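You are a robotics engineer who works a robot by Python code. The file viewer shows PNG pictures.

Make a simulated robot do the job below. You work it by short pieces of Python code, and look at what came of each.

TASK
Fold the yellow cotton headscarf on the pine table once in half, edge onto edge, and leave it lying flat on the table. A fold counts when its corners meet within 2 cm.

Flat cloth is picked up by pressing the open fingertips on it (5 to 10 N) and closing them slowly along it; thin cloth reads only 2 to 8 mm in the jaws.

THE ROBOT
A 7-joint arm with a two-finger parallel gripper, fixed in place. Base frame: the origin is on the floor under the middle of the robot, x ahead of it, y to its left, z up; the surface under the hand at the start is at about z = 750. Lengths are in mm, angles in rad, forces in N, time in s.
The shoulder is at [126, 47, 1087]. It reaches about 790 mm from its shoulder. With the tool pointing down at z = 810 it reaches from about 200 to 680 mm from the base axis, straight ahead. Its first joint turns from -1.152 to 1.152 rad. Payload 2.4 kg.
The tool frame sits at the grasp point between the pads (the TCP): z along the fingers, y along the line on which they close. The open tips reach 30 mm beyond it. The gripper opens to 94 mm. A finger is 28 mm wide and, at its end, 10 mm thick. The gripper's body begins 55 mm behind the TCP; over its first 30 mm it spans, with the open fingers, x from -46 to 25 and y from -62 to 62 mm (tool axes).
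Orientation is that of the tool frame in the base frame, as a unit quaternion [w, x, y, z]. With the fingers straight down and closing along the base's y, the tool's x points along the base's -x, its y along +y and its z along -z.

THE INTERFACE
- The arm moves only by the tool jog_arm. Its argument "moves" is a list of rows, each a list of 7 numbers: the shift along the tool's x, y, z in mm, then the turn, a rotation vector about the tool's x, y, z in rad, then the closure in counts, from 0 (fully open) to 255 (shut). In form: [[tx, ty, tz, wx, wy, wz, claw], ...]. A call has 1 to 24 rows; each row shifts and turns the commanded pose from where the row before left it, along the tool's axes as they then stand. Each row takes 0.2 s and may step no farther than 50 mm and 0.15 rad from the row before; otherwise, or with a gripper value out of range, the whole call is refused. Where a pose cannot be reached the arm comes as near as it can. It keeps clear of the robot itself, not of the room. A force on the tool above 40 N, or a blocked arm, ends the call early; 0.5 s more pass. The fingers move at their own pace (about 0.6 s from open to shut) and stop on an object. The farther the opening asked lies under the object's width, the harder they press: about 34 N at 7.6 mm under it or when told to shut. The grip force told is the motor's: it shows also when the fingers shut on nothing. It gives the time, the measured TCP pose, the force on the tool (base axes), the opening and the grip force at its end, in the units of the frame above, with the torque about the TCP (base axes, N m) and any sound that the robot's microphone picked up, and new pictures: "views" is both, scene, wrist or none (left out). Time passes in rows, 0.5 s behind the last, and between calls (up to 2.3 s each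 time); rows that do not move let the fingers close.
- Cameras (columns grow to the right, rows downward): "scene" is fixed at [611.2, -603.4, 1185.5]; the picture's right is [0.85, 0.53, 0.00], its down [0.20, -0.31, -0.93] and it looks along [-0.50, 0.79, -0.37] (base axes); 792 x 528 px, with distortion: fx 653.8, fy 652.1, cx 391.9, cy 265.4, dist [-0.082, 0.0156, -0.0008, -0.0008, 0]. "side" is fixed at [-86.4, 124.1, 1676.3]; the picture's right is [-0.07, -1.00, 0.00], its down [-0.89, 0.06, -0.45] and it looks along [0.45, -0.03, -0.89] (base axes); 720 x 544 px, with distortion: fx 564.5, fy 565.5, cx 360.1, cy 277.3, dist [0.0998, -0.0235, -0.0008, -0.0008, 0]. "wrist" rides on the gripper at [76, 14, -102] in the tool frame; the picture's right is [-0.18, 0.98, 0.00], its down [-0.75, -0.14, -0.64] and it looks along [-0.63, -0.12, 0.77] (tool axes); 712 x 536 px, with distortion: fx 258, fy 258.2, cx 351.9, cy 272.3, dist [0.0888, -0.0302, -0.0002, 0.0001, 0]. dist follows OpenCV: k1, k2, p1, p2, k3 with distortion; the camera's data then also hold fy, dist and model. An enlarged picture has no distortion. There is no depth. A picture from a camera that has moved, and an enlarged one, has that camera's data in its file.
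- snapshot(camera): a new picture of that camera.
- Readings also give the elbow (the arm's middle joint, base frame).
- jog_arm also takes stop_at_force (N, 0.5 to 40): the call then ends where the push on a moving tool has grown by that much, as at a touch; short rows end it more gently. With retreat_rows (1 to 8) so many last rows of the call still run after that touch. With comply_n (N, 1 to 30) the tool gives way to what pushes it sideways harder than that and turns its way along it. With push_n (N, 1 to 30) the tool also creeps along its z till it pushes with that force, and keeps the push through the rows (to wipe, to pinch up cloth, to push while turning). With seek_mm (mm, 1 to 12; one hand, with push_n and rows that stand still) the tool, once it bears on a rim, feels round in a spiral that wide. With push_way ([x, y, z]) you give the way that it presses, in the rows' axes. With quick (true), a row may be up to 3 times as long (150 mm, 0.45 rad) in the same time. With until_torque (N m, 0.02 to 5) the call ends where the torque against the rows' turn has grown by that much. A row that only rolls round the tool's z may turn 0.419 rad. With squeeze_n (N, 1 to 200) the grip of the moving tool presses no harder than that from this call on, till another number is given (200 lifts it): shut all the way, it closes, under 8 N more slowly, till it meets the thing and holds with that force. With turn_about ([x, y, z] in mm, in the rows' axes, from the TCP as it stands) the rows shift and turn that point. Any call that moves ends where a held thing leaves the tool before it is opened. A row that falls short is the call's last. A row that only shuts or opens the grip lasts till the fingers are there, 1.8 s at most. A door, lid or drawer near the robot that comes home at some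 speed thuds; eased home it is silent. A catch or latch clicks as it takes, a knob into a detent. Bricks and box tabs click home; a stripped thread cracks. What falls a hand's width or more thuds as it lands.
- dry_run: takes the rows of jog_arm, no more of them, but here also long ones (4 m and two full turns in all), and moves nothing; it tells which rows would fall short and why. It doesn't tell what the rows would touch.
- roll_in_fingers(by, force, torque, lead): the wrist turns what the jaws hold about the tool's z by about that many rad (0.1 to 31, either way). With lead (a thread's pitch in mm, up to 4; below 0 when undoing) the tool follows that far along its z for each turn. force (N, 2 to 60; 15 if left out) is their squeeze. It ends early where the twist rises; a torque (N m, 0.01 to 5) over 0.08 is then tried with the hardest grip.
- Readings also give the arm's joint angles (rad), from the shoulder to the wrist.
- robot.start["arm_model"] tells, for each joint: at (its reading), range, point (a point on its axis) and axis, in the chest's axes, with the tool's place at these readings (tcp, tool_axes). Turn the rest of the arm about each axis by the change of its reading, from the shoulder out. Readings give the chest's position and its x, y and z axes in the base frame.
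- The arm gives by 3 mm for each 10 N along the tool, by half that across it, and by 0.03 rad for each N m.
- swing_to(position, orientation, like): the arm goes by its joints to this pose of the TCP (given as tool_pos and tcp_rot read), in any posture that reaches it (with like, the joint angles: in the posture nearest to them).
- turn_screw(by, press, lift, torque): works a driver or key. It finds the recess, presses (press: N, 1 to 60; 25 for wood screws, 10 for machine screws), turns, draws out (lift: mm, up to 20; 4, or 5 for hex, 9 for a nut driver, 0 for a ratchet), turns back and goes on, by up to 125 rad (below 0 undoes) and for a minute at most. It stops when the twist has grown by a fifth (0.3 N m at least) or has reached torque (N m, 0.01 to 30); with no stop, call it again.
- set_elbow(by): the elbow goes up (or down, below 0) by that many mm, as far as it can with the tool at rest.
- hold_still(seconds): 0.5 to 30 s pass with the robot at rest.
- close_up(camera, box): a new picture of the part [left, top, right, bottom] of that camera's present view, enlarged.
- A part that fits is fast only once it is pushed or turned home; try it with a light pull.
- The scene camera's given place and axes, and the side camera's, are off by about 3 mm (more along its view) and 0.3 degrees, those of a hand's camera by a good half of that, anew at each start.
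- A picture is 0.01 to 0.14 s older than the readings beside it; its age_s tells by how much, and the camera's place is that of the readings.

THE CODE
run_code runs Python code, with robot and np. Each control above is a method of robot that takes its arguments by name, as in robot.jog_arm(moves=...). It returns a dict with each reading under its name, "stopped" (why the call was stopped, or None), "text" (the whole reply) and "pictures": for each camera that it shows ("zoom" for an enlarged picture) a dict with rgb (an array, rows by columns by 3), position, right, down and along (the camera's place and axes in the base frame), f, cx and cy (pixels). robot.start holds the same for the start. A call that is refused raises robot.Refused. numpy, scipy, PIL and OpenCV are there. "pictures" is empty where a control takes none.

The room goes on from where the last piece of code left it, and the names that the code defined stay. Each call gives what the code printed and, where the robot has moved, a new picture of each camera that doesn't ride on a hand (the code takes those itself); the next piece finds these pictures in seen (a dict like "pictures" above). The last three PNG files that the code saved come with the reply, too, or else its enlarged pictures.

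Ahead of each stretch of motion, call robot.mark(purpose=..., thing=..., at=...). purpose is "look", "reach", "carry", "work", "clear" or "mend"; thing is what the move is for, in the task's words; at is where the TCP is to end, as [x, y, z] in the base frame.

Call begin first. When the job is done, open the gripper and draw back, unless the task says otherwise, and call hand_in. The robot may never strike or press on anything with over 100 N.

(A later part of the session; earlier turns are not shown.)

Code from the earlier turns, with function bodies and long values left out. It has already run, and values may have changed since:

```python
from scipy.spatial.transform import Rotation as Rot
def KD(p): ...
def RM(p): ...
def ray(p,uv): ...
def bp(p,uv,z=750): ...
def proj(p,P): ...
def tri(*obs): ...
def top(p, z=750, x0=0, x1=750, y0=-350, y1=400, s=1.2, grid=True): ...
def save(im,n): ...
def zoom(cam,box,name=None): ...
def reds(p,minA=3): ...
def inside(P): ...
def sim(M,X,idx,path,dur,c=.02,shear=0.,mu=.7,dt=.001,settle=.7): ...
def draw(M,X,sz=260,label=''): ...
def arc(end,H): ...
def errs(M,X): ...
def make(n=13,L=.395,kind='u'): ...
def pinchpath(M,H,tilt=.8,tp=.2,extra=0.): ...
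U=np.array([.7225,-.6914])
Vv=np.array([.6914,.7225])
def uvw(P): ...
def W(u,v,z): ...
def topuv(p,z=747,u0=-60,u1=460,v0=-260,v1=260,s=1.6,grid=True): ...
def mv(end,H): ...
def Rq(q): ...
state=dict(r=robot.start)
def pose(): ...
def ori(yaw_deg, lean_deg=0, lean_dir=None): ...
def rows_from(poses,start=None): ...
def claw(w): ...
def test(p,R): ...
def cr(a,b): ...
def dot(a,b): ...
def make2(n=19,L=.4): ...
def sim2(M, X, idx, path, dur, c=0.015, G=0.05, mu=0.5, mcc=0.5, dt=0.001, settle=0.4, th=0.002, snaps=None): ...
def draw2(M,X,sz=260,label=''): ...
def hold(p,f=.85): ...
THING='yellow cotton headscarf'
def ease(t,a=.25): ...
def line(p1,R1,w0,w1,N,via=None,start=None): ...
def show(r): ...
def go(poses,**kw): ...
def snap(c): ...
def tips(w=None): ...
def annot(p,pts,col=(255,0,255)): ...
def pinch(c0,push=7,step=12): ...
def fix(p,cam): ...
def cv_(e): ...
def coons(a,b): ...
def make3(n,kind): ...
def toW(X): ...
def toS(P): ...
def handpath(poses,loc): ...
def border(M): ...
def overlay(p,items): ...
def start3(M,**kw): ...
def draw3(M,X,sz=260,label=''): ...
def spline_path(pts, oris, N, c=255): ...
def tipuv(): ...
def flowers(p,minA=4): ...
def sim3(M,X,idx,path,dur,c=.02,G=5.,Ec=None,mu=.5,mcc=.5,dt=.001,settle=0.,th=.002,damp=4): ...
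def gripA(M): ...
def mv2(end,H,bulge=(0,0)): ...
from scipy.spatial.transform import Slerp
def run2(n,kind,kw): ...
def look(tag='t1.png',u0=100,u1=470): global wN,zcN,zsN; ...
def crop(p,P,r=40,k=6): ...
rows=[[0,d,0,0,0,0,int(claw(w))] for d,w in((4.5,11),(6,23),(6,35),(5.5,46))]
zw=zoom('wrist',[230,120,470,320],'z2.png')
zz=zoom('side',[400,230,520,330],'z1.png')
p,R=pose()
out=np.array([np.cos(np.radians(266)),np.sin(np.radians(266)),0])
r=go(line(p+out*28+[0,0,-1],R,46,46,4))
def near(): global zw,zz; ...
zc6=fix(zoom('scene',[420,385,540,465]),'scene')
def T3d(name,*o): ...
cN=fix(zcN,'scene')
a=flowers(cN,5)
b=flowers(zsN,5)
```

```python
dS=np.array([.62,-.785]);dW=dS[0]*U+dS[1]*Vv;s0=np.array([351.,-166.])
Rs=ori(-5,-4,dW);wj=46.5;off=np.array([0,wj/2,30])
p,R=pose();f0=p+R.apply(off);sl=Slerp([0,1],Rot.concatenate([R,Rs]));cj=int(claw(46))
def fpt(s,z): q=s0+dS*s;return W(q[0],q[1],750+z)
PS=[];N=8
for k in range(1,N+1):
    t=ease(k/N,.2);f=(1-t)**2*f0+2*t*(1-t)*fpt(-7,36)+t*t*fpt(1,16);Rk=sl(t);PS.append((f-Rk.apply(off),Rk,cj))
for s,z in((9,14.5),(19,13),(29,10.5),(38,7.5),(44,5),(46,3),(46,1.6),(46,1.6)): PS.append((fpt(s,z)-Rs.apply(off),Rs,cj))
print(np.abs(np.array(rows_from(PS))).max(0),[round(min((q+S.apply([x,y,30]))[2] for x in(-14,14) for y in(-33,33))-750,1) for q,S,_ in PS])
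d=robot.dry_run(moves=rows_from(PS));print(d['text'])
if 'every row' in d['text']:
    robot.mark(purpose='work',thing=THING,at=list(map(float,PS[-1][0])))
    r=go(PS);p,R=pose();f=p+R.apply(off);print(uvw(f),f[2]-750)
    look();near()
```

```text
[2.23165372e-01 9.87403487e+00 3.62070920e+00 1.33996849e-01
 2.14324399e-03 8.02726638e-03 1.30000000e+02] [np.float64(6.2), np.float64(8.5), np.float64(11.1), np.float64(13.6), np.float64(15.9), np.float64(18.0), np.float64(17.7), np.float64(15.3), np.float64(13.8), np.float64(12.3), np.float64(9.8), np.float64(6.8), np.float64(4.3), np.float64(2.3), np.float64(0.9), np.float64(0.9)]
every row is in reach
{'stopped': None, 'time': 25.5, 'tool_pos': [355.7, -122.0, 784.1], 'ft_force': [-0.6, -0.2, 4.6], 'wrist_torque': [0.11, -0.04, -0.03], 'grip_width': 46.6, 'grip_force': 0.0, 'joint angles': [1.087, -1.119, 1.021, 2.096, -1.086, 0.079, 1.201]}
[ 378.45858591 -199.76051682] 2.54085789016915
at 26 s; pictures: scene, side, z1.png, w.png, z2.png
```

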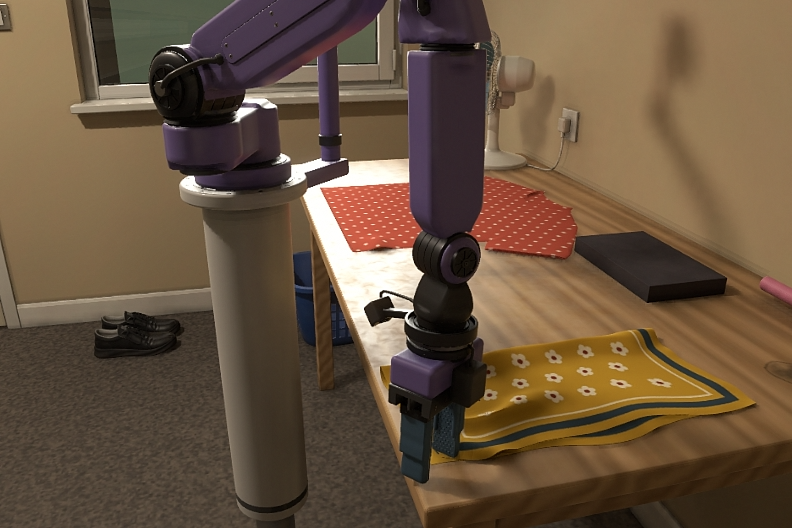

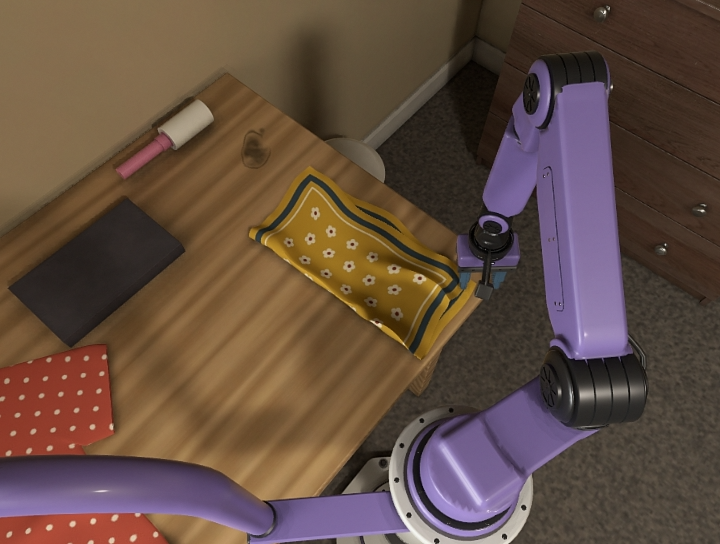

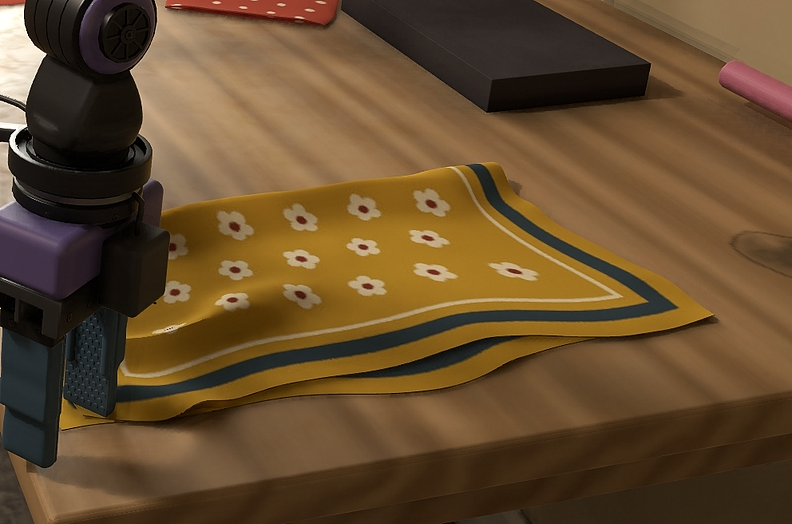

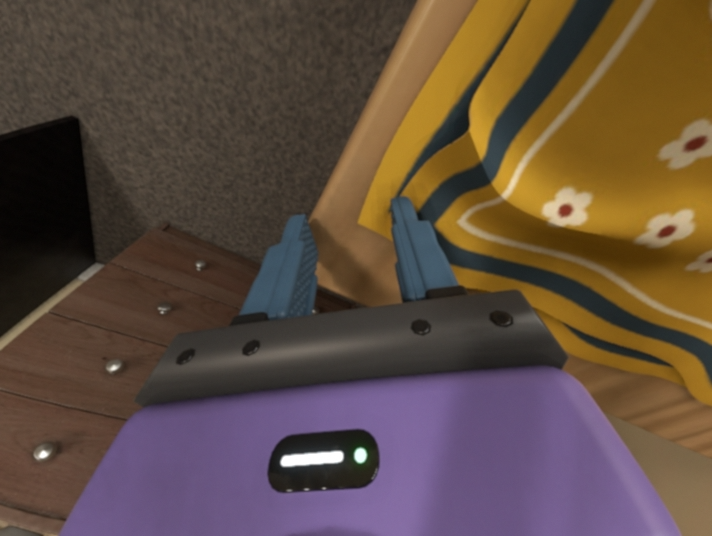

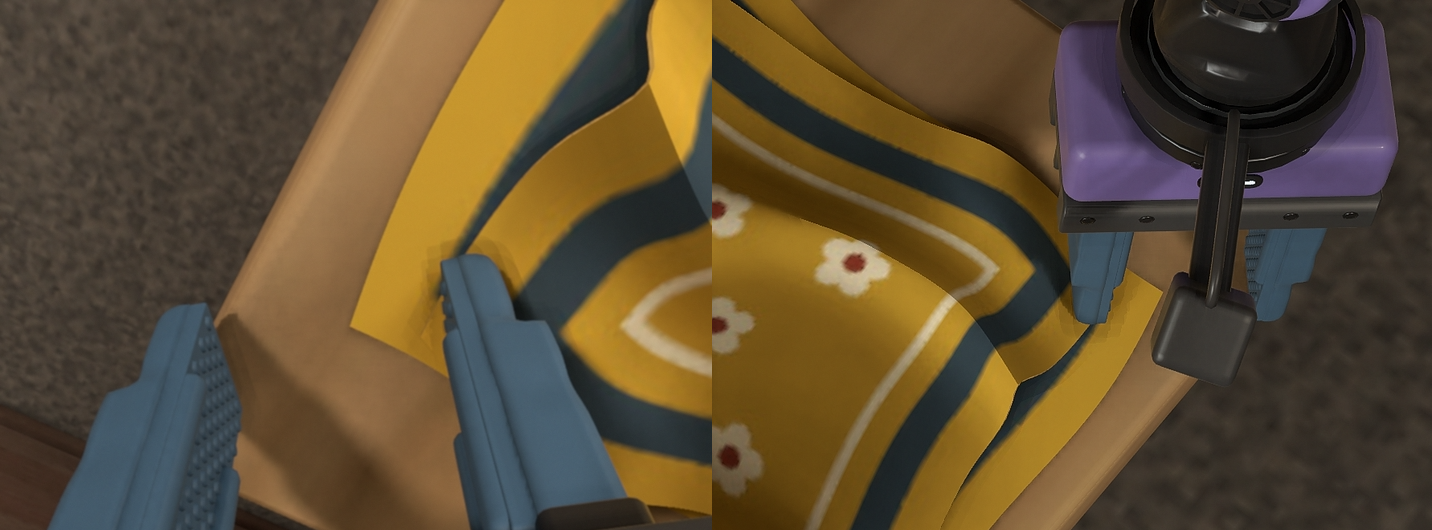

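```python
print('tip',uvw(bp(zw,(422,340),752)),'D',uvw(bp(zw,(351,326),751)))
p,R=pose();robot.mark(purpose='clear',thing=THING,at=list(map(float,p+[0,0,55])))
r=go(line(p+[0,0,55],R,46,46,5))
look();zw=zoom('wrist',[290,110,490,260]);zc6=fix(zoom('scene',[410,385,530,465]),'scene');zz=zoom('side',[400,230,520,330])
save(np.hstack([zw['rgb'][:520],zc6['rgb'][:520]]),'z2.png');save(np.hstack([topuv(zcN,747,150,470,-270,260,1.6),topuv(zsN,751,150,470,-270,260,1.6)]),'t1.png')
```

```text
tip [ 385.80112309 -202.31806041] D [ 391.12095634 -216.93455931]
{'stopped': None, 'time': 26.9, 'tool_pos': [356.3, -124.5, 838.4], 'ft_force': [0.4, -0.3, 0.7], 'wrist_torque': [0.0, -0.01, 0.01], 'grip_width': 46.5, 'grip_force': 0.0, 'joint angles': [0.801, -0.752, 0.805, 2.297, -1.004, 0.086, 1.037]}
at 27 s; pictures: scene, side, w.png, z2.png, t1.png
```

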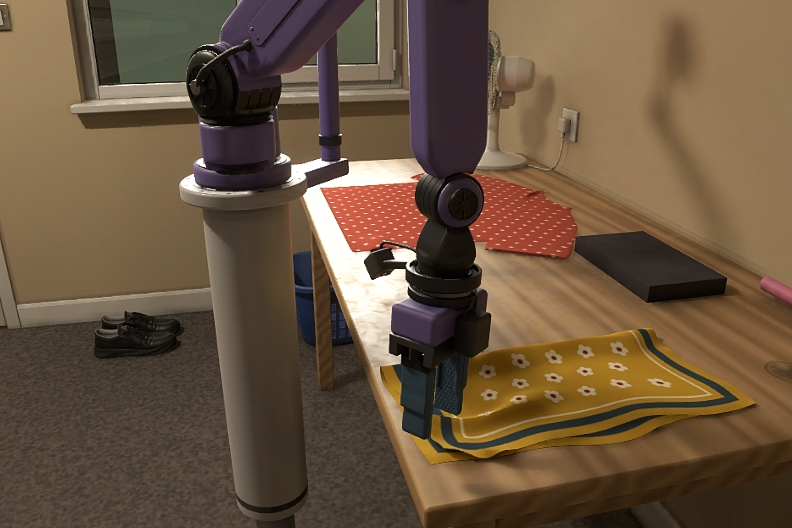

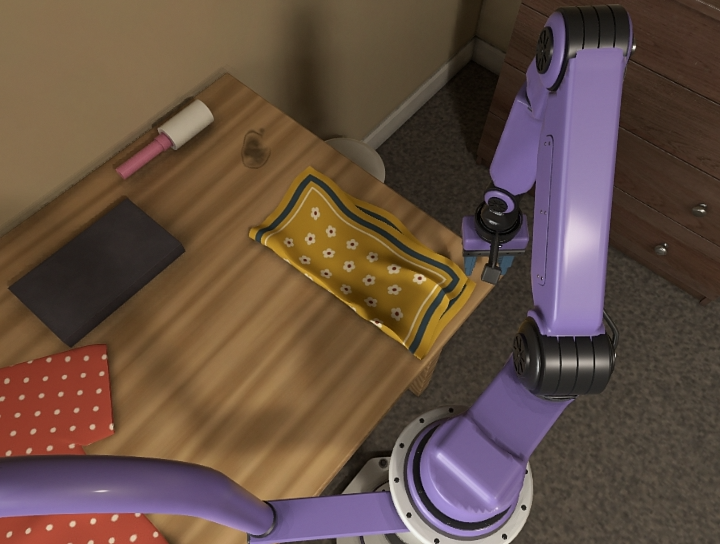

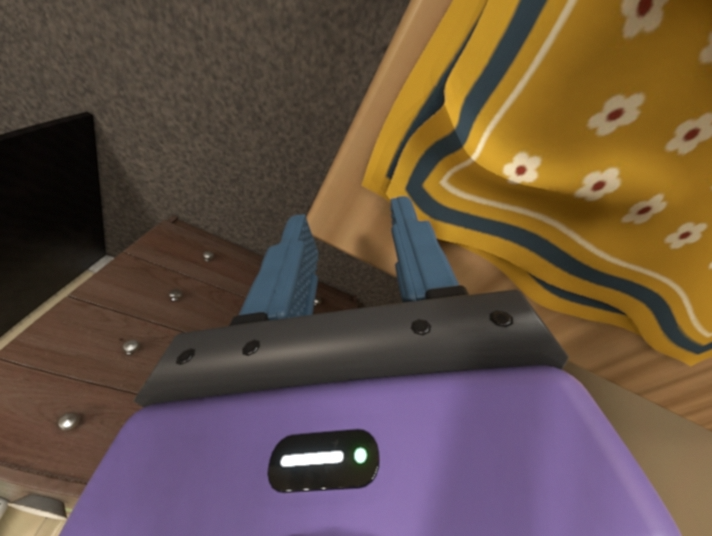

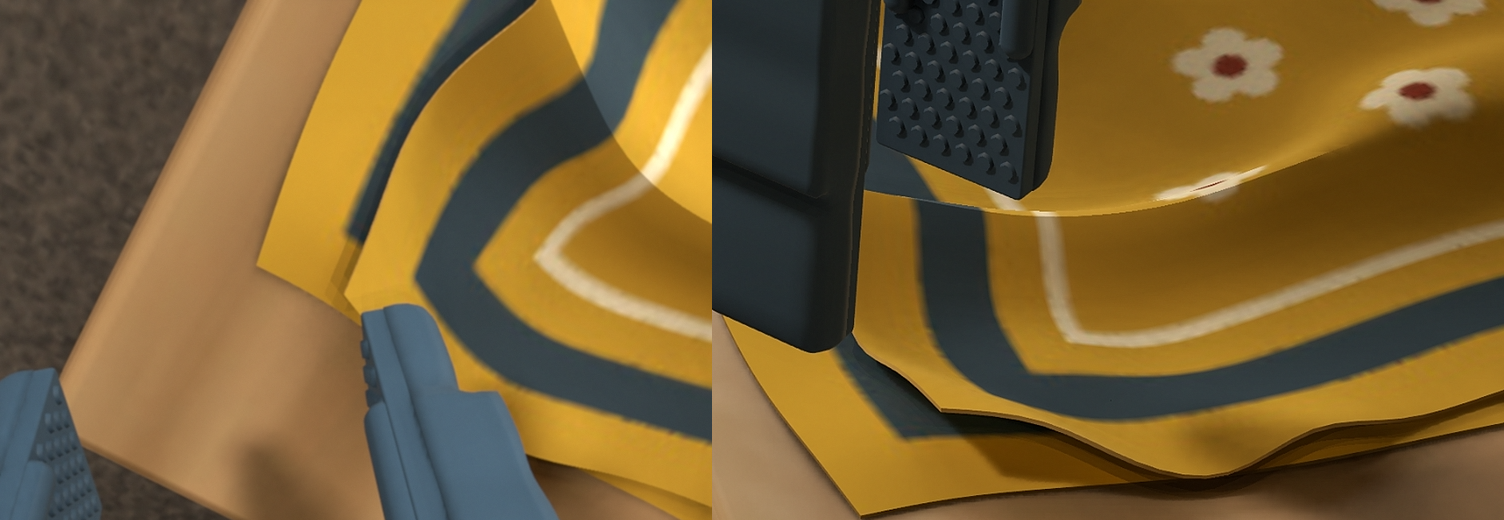

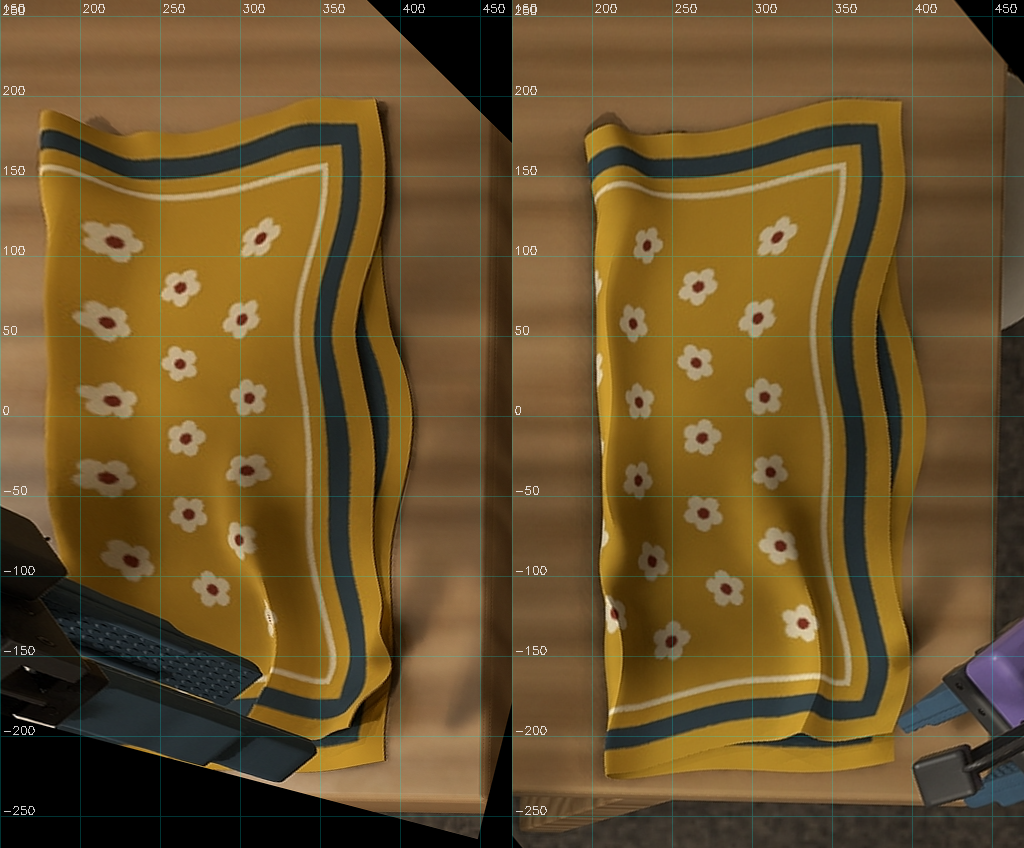

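```python
zz=zoom('side',[425,245,505,305]);save(zz['rgb'],'z1.png')
At=T3d('A',(zw,(345,292)),(zc6,(942-712,409)));Dt=T3d('D',(zw,(257,267)),(zc6,(862-712,516)));print(np.linalg.norm(At-Dt))
T3d('Awhite',(zw,(535,258)),(zc6,(1069-712,345)))
qc=fix(zoom('scene',[680,360,790,433]),'scene');qd=zoom('side',[270,150,360,218])
save(np.hstack([qc['rgb'][:520],qd['rgb'][:520]]),'z2.png')
```

```text
A [ 383.1 -200.6] 13.2 [1.3, 1.3]
D [ 391.5 -216.3] 1.8 [1.1, 1.1]
21.211503540752872
Awhite [ 361.5 -170.2] 4.6 [1.0, 1.0]
at 27 s; pictures: z1.png, z2.png
```

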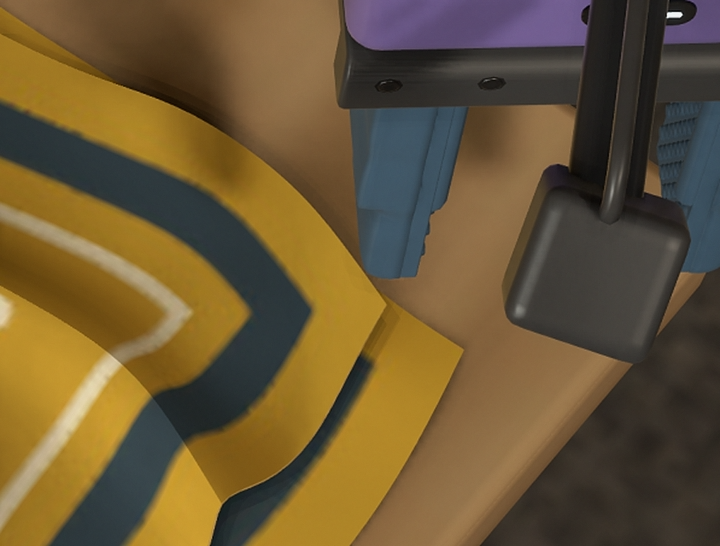

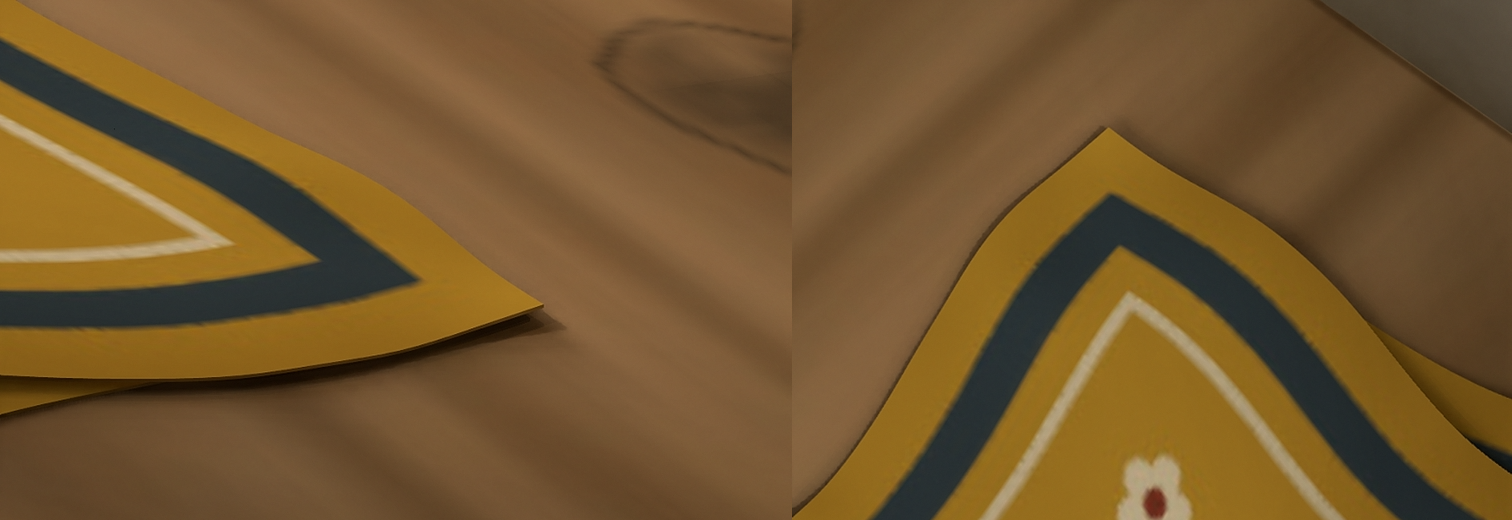

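```python
robot.mark(purpose='mend',thing=THING,at=list(map(float,W(383,-211,752)-Rs.apply(off))))
r=go(line(W(378,-199,754.5)-Rs.apply(off),Rs,46,46,5))
def slide(duv,N,push,pre=2):
    p,R=pose();d=R.inv().apply([*(duv[0]*U+duv[1]*Vv),0])/N;c=int(claw(state['w']))
    r=robot.jog_arm(moves=[[0,0,0,0,0,0,c]]*pre+[[*map(float,d),0,0,0,c]]*N,push_n=push);state['r']=r;show(r)
state['w']=46
slide((2.5,-5.5),3,2.5,3)
p,R=pose();f=p+R.apply(off);print(uvw(f),f[2]-750)
look();near();save(np.hstack([topuv(zcN,747,150,470,-270,260,1.6),topuv(zsN,751,150,470,-270,260,1.6)]),'t1.png')
```

```text
{'stopped': None, 'time': 28.2, 'tool_pos': [354.7, -119.5, 785.0], 'ft_force': [0.5, -0.1, 0.0], 'wrist_torque': [0.03, 0.03, 0.0], 'grip_width': 46.5, 'grip_force': 0.1, 'joint angles': [1.108, -1.152, 1.018, 2.094, -1.065, 0.079, 1.194]}
{'stopped': None, 'time': 29.8, 'tool_pos': [353.6, -124.9, 783.9], 'ft_force': [0.9, 0.4, 2.8], 'wrist_torque': [0.15, 0.01, 0.01], 'grip_width': 46.4, 'grip_force': 0.4, 'joint angles': [1.127, -1.155, 1.021, 2.093, -1.087, 0.072, 1.201]}
[ 379.03372413 -203.06241234] 2.4318150938117924
at 30 s; pictures: scene, side, w.png, z2.png, t1.png
```

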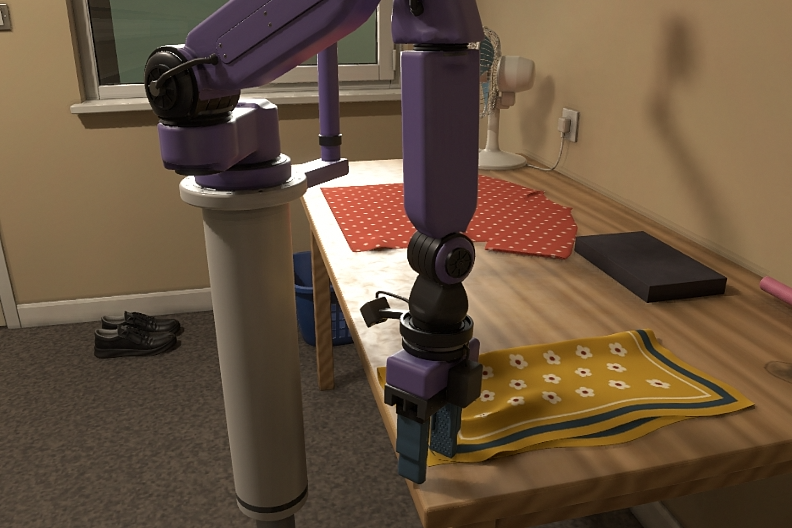

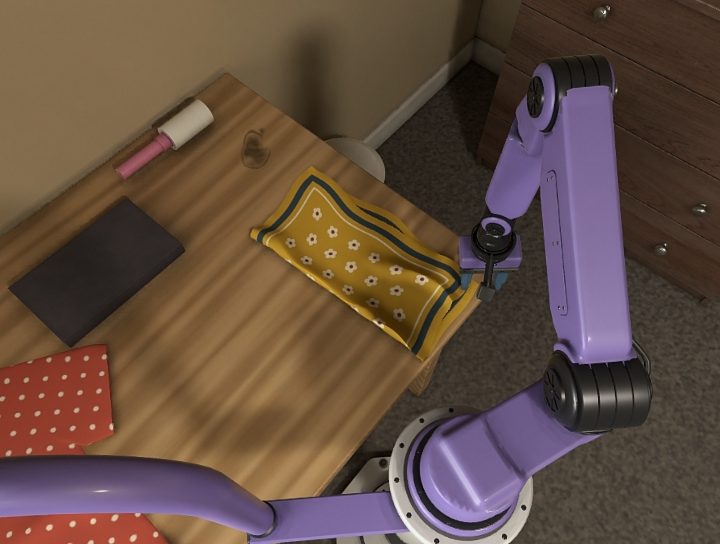

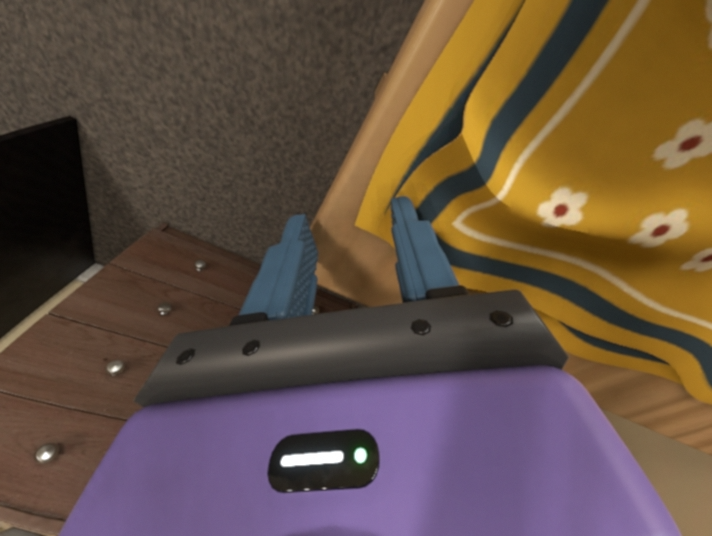

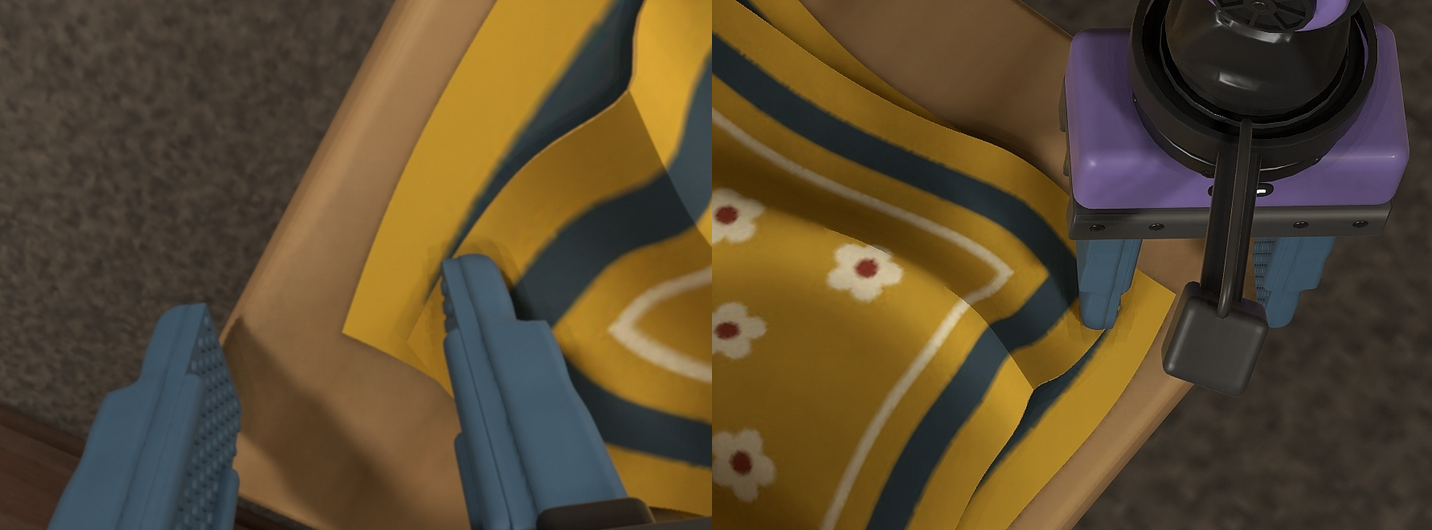

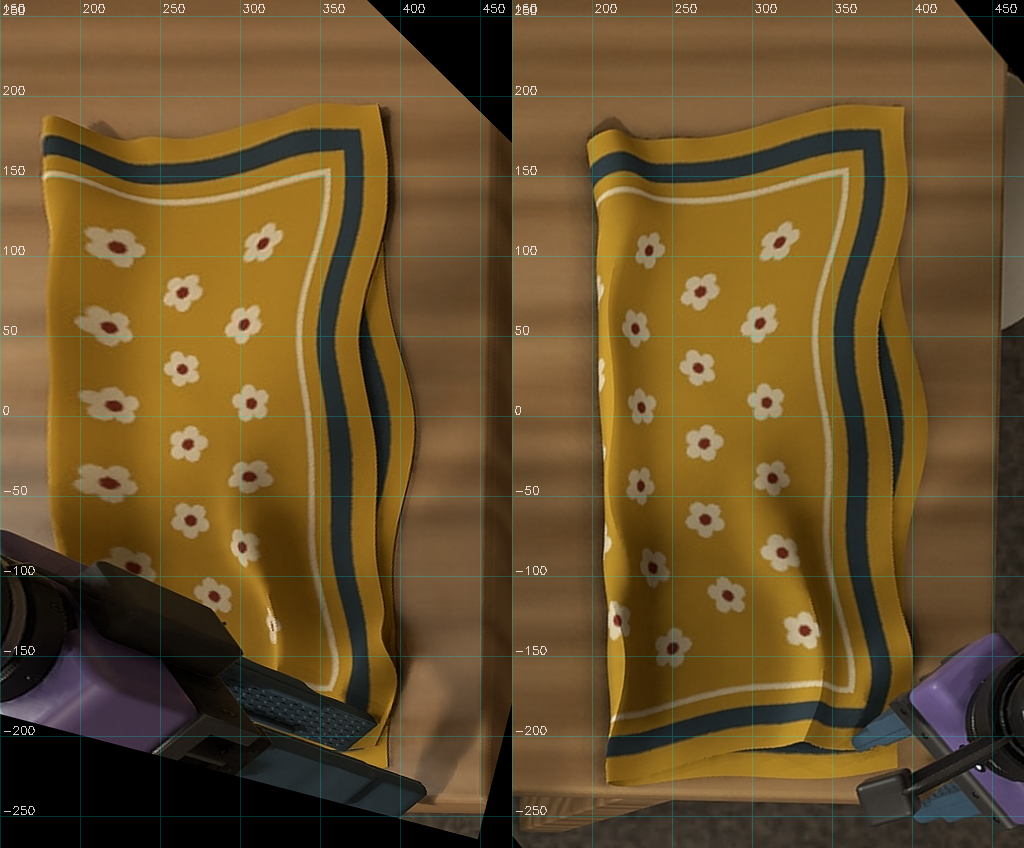

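```python
print(state['r']['tcp_rot'],'tip',uvw(bp(zw,(406,344),752)),'D',uvw(bp(zw,(343,331),751)))
d2=np.array([.38,-.925]);d2W=d2[0]*U+d2[1]*Vv
yaw2=np.degrees(np.arctan2(-d2W[1],-d2W[0]))-90;Ri=ori(yaw2,-.3,d2W);print(yaw2)
w0=6.;tgt=W(367,-171,754.5)-Ri.apply([0,w0/2,30])
p,R=pose();sl=Slerp([0,1],Rot.concatenate([R,Ri]));PS=[]
for f,h,w in((0,8,46),(.08,19,46),(.3,25,36),(.6,26,22),(.85,24,10),(.98,17,6),(1,9,6),(1,3,6),(1,0,6)):
    q=p+(tgt-p)*f;q[2]=tgt[2]+h;PS.append((q,sl(f),int(claw(w))))
d=robot.dry_run(moves=rows_from(PS));print(d['text'],np.abs(np.array(rows_from(PS))).max(0))
robot.mark(purpose='mend',thing=THING,at=list(map(float,tgt-[0,0,2])))
r=go(PS)
c=int(claw(6));r=robot.jog_arm(moves=[[0,0,0,0,0,0,c]]*3,push_n=4);state['r']=r;show(r)
p,R=pose();print(r['tcp_rot'],R.apply([0,1,0]),R.apply([1,0,0]),uvw(p+R.apply([0,3,30])),(p+R.apply([0,3,30]))[2])
near()
```

```text
[-0.001, 0.043, 0.999, -0.033] tip [ 388.301588   -207.98113511] D [ 392.85753181 -220.91500645]
-21.406542636723387
every row is in reach [1.93791197e+00 1.54363797e+01 1.12445104e+01 1.80689203e-02
 3.32320027e-03 8.62323113e-02 2.38000000e+02]
{'stopped': None, 'time': 32.5, 'tool_pos': [367.6, -76.4, 783.3], 'ft_force': [0.6, 0.2, -0.2], 'wrist_torque': [0.0, -0.01, 0.01], 'grip_width': 0.0, 'grip_force': 0.1, 'joint angles': [0.937, -1.049, 1.018, 2.119, -0.829, 0.009, 1.312]}
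{'stopped': None, 'time': 33.3, 'tool_pos': [366.4, -77.8, 781.8], 'ft_force': [-0.5, 0.7, 6.0], 'wrist_torque': [0.01, -0.03, -0.02], 'grip_width': 6.1, 'grip_force': 0.1, 'joint angles': [0.948, -1.061, 1.025, 2.11, -0.827, 0.009, 1.314]}
[0.001, 0.185, 0.983, -0.004] [ 0.36352497  0.93155434 -0.00749002] [-0.93158433  0.36350898 -0.00344417] [ 368.03385779 -174.12997444] 751.7785493902737
at 33 s; pictures: scene, side, z2.png
```

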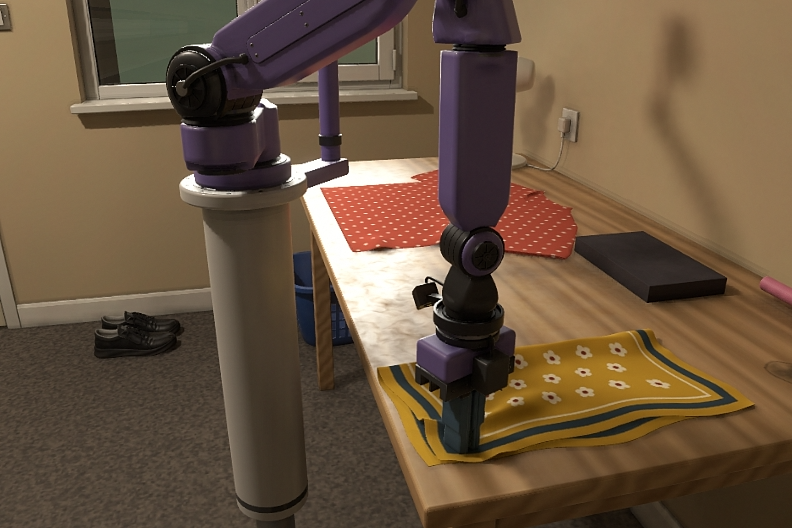

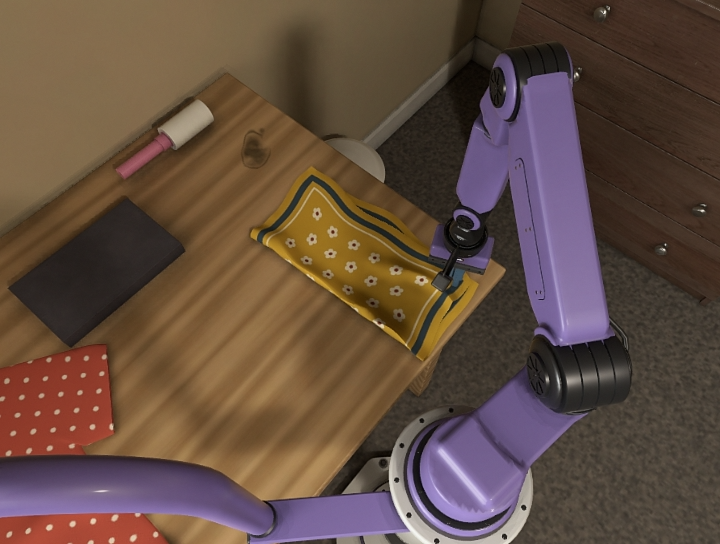

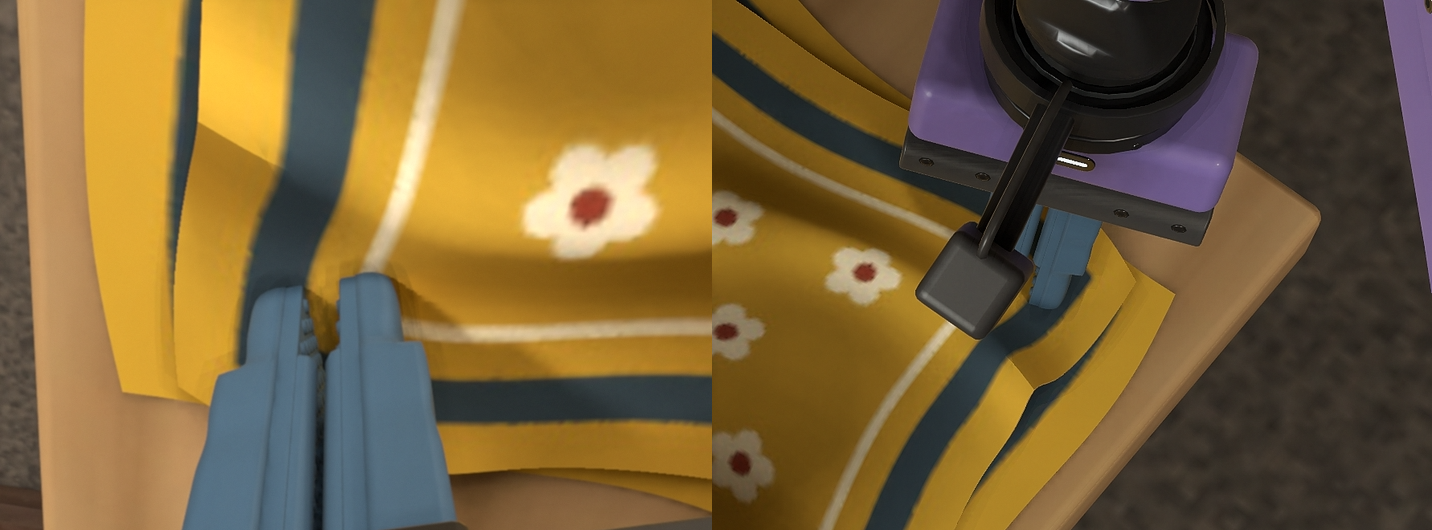

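```python
def spread(w0,w1,N,push=4):
    ws=np.linspace(w0,w1,N+1)[1:];dy=-(w1-w0)/2/N
    rows=[[0,-.3,0,0,0,0,int(claw(ws[0]))]]+[[0,dy,0,0,0,0,int(claw(w))] for w in ws[1:]]+[[0,dy+.3,0,0,0,0,int(claw(w1))]]
    r=robot.jog_arm(moves=rows,push_n=push);state['r']=r;show(r)
p,R=pose();robot.mark(purpose='mend',thing=THING,at=list(map(float,p+R.apply([0,-16,0]))))
spread(6,22,4)
p,R=pose();print(R.apply([0,1,0]),uvw(p+R.apply([0,11,30])),(p+R.apply([0,11,30]))[2])
look();near();save(np.hstack([topuv(zcN,747,150,470,-270,260,1.6),topuv(zsN,751,150,470,-270,260,1.6)]),'t1.png')
```

```text
{'stopped': None, 'time': 35.1, 'tool_pos': [364.8, -83.8, 781.4], 'ft_force': [1.5, 0.8, 3.6], 'wrist_torque': [0.05, -0.05, -0.02], 'grip_width': 21.8, 'grip_force': 0.0, 'joint angles': [0.974, -1.075, 1.025, 2.11, -0.833, 0.012, 1.306]}
[ 0.36352497  0.93155434 -0.00749002] [ 367.97481872 -172.17610102] 751.3186292078906
at 35 s; pictures: scene, side, w.png, z2.png, t1.png
```

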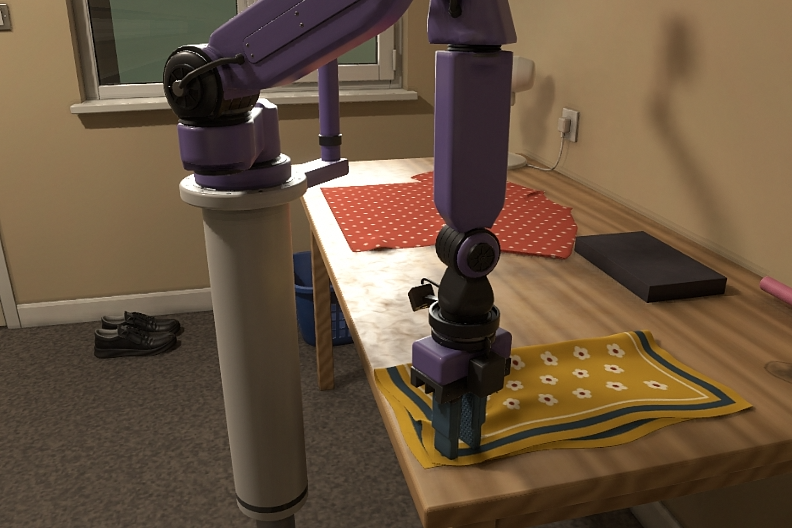

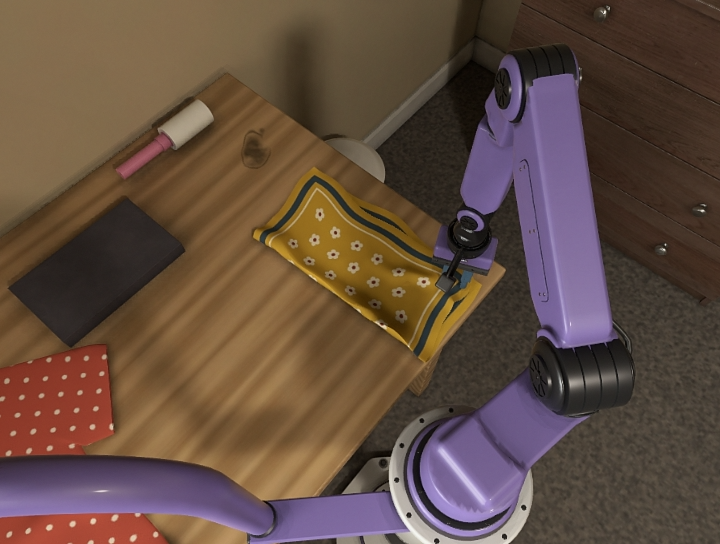

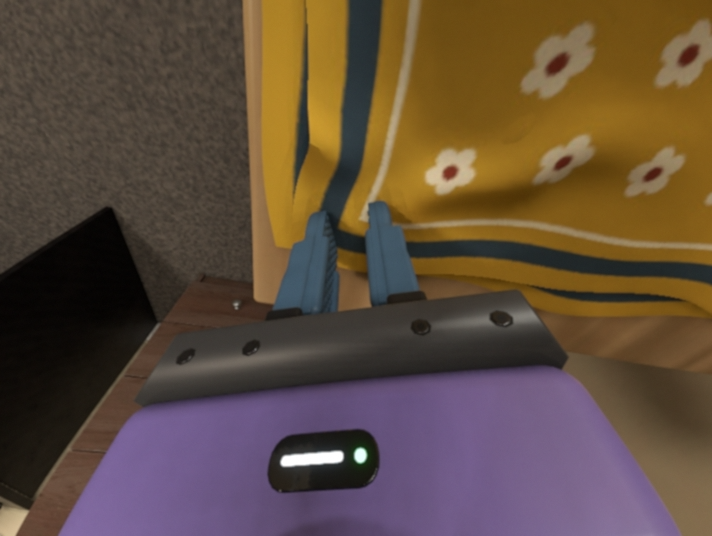

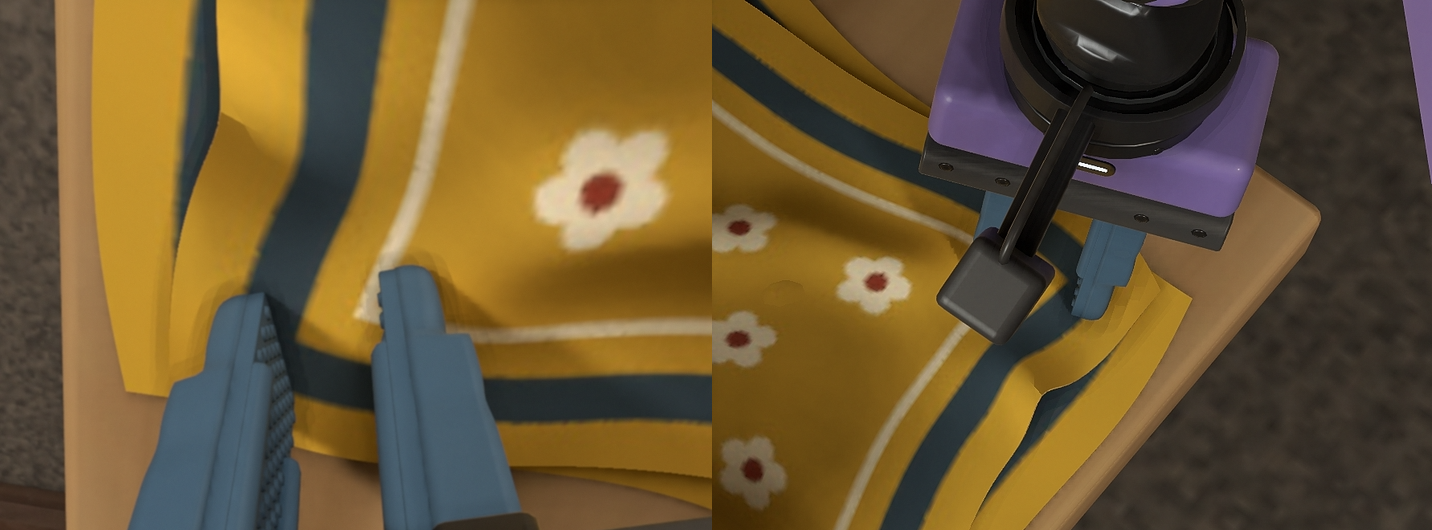

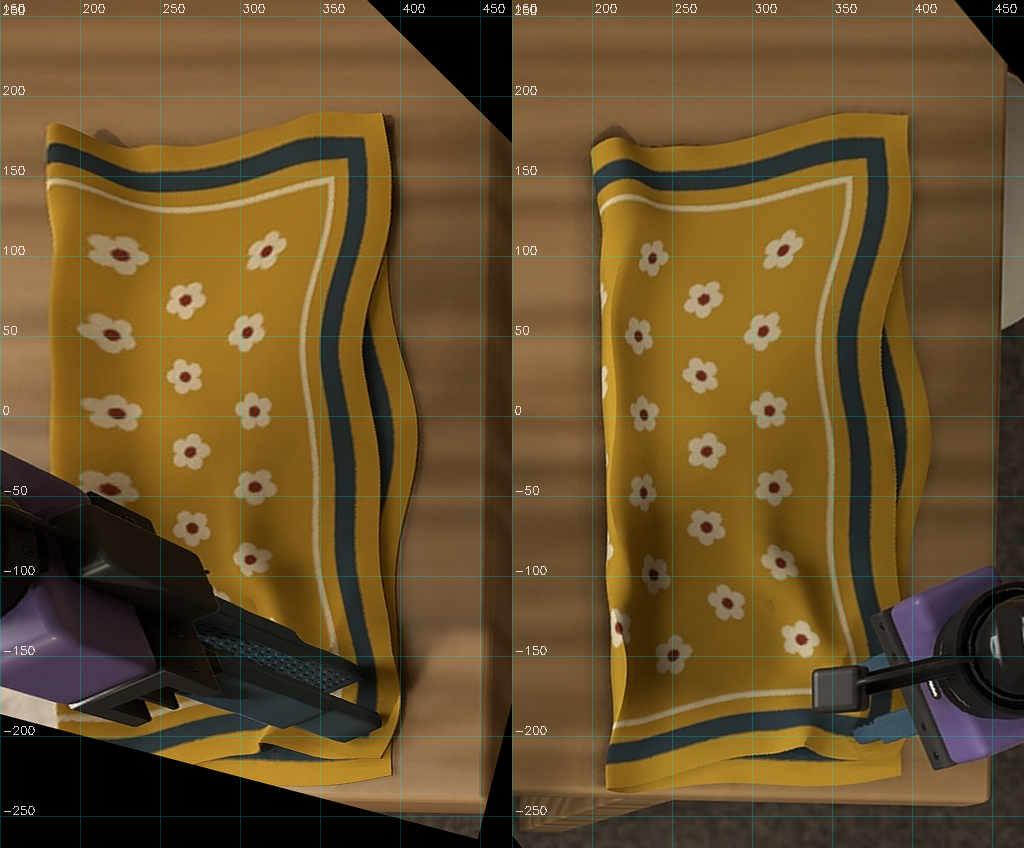

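```python
zc6=fix(zoom('scene',[395,415,485,475]),'scene');zz=zoom('side',[430,250,510,310])
save(np.hstack([zc6['rgb'][:520],zz['rgb'][:520]]),'z2.png')
```

```text
at 35 s; pictures: z2.png
```

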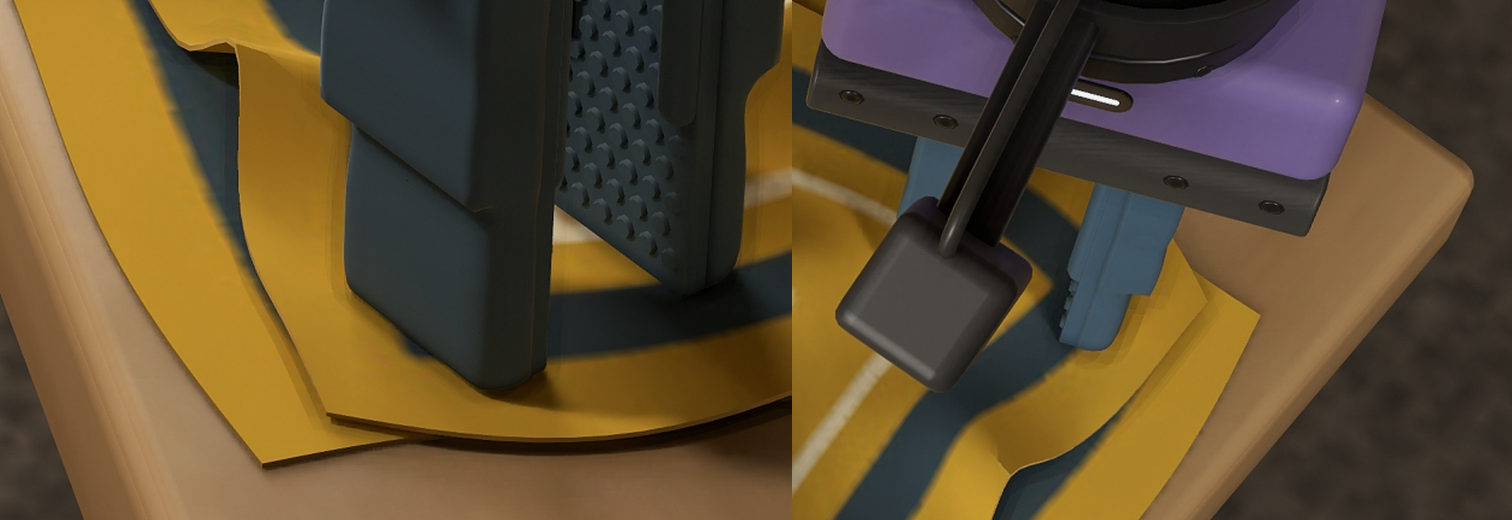

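```python
At=T3d('A',(zc6,(326,412)),(zz,(1208-792,303)));Dt=T3d('D',(zc6,(262,463)),(zz,(1260-792,315)));print(np.linalg.norm(At-Dt))
p,R=pose();robot.mark(purpose='clear',thing=THING,at=list(map(float,p+[0,0,50])))
r=go(line(p+[0,0,50],R,22,22,4))
look();zc6=fix(zoom('scene',[395,415,485,475]),'scene');zz=zoom('side',[430,250,510,310]);zw=zoom('wrist',[250,130,450,280],'w.png')
save(np.hstack([zc6['rgb'][:520],zz['rgb'][:520]]),'z2.png');save(np.hstack([topuv(zcN,747,150,470,-270,260,1.6),topuv(zsN,751,150,470,-270,260,1.6)]),'t1.png')
```

```text
A [ 388.4 -214.9] 1.8 [0.7, 0.7]
D [ 393.6 -224.4] 0.3 [0.6, 0.6]
10.934429896458209
{'stopped': None, 'time': 36.3, 'tool_pos': [362.8, -84.2, 830.7], 'ft_force': [0.2, 0.6, 0.7], 'wrist_torque': [0.0, 0.02, 0.02], 'grip_width': 22.0, 'grip_force': 0.1, 'joint angles': [0.679, -0.686, 0.827, 2.309, -0.84, 0.014, 1.216]}
at 36 s; pictures: scene, side, w.png, z2.png, t1.png
```

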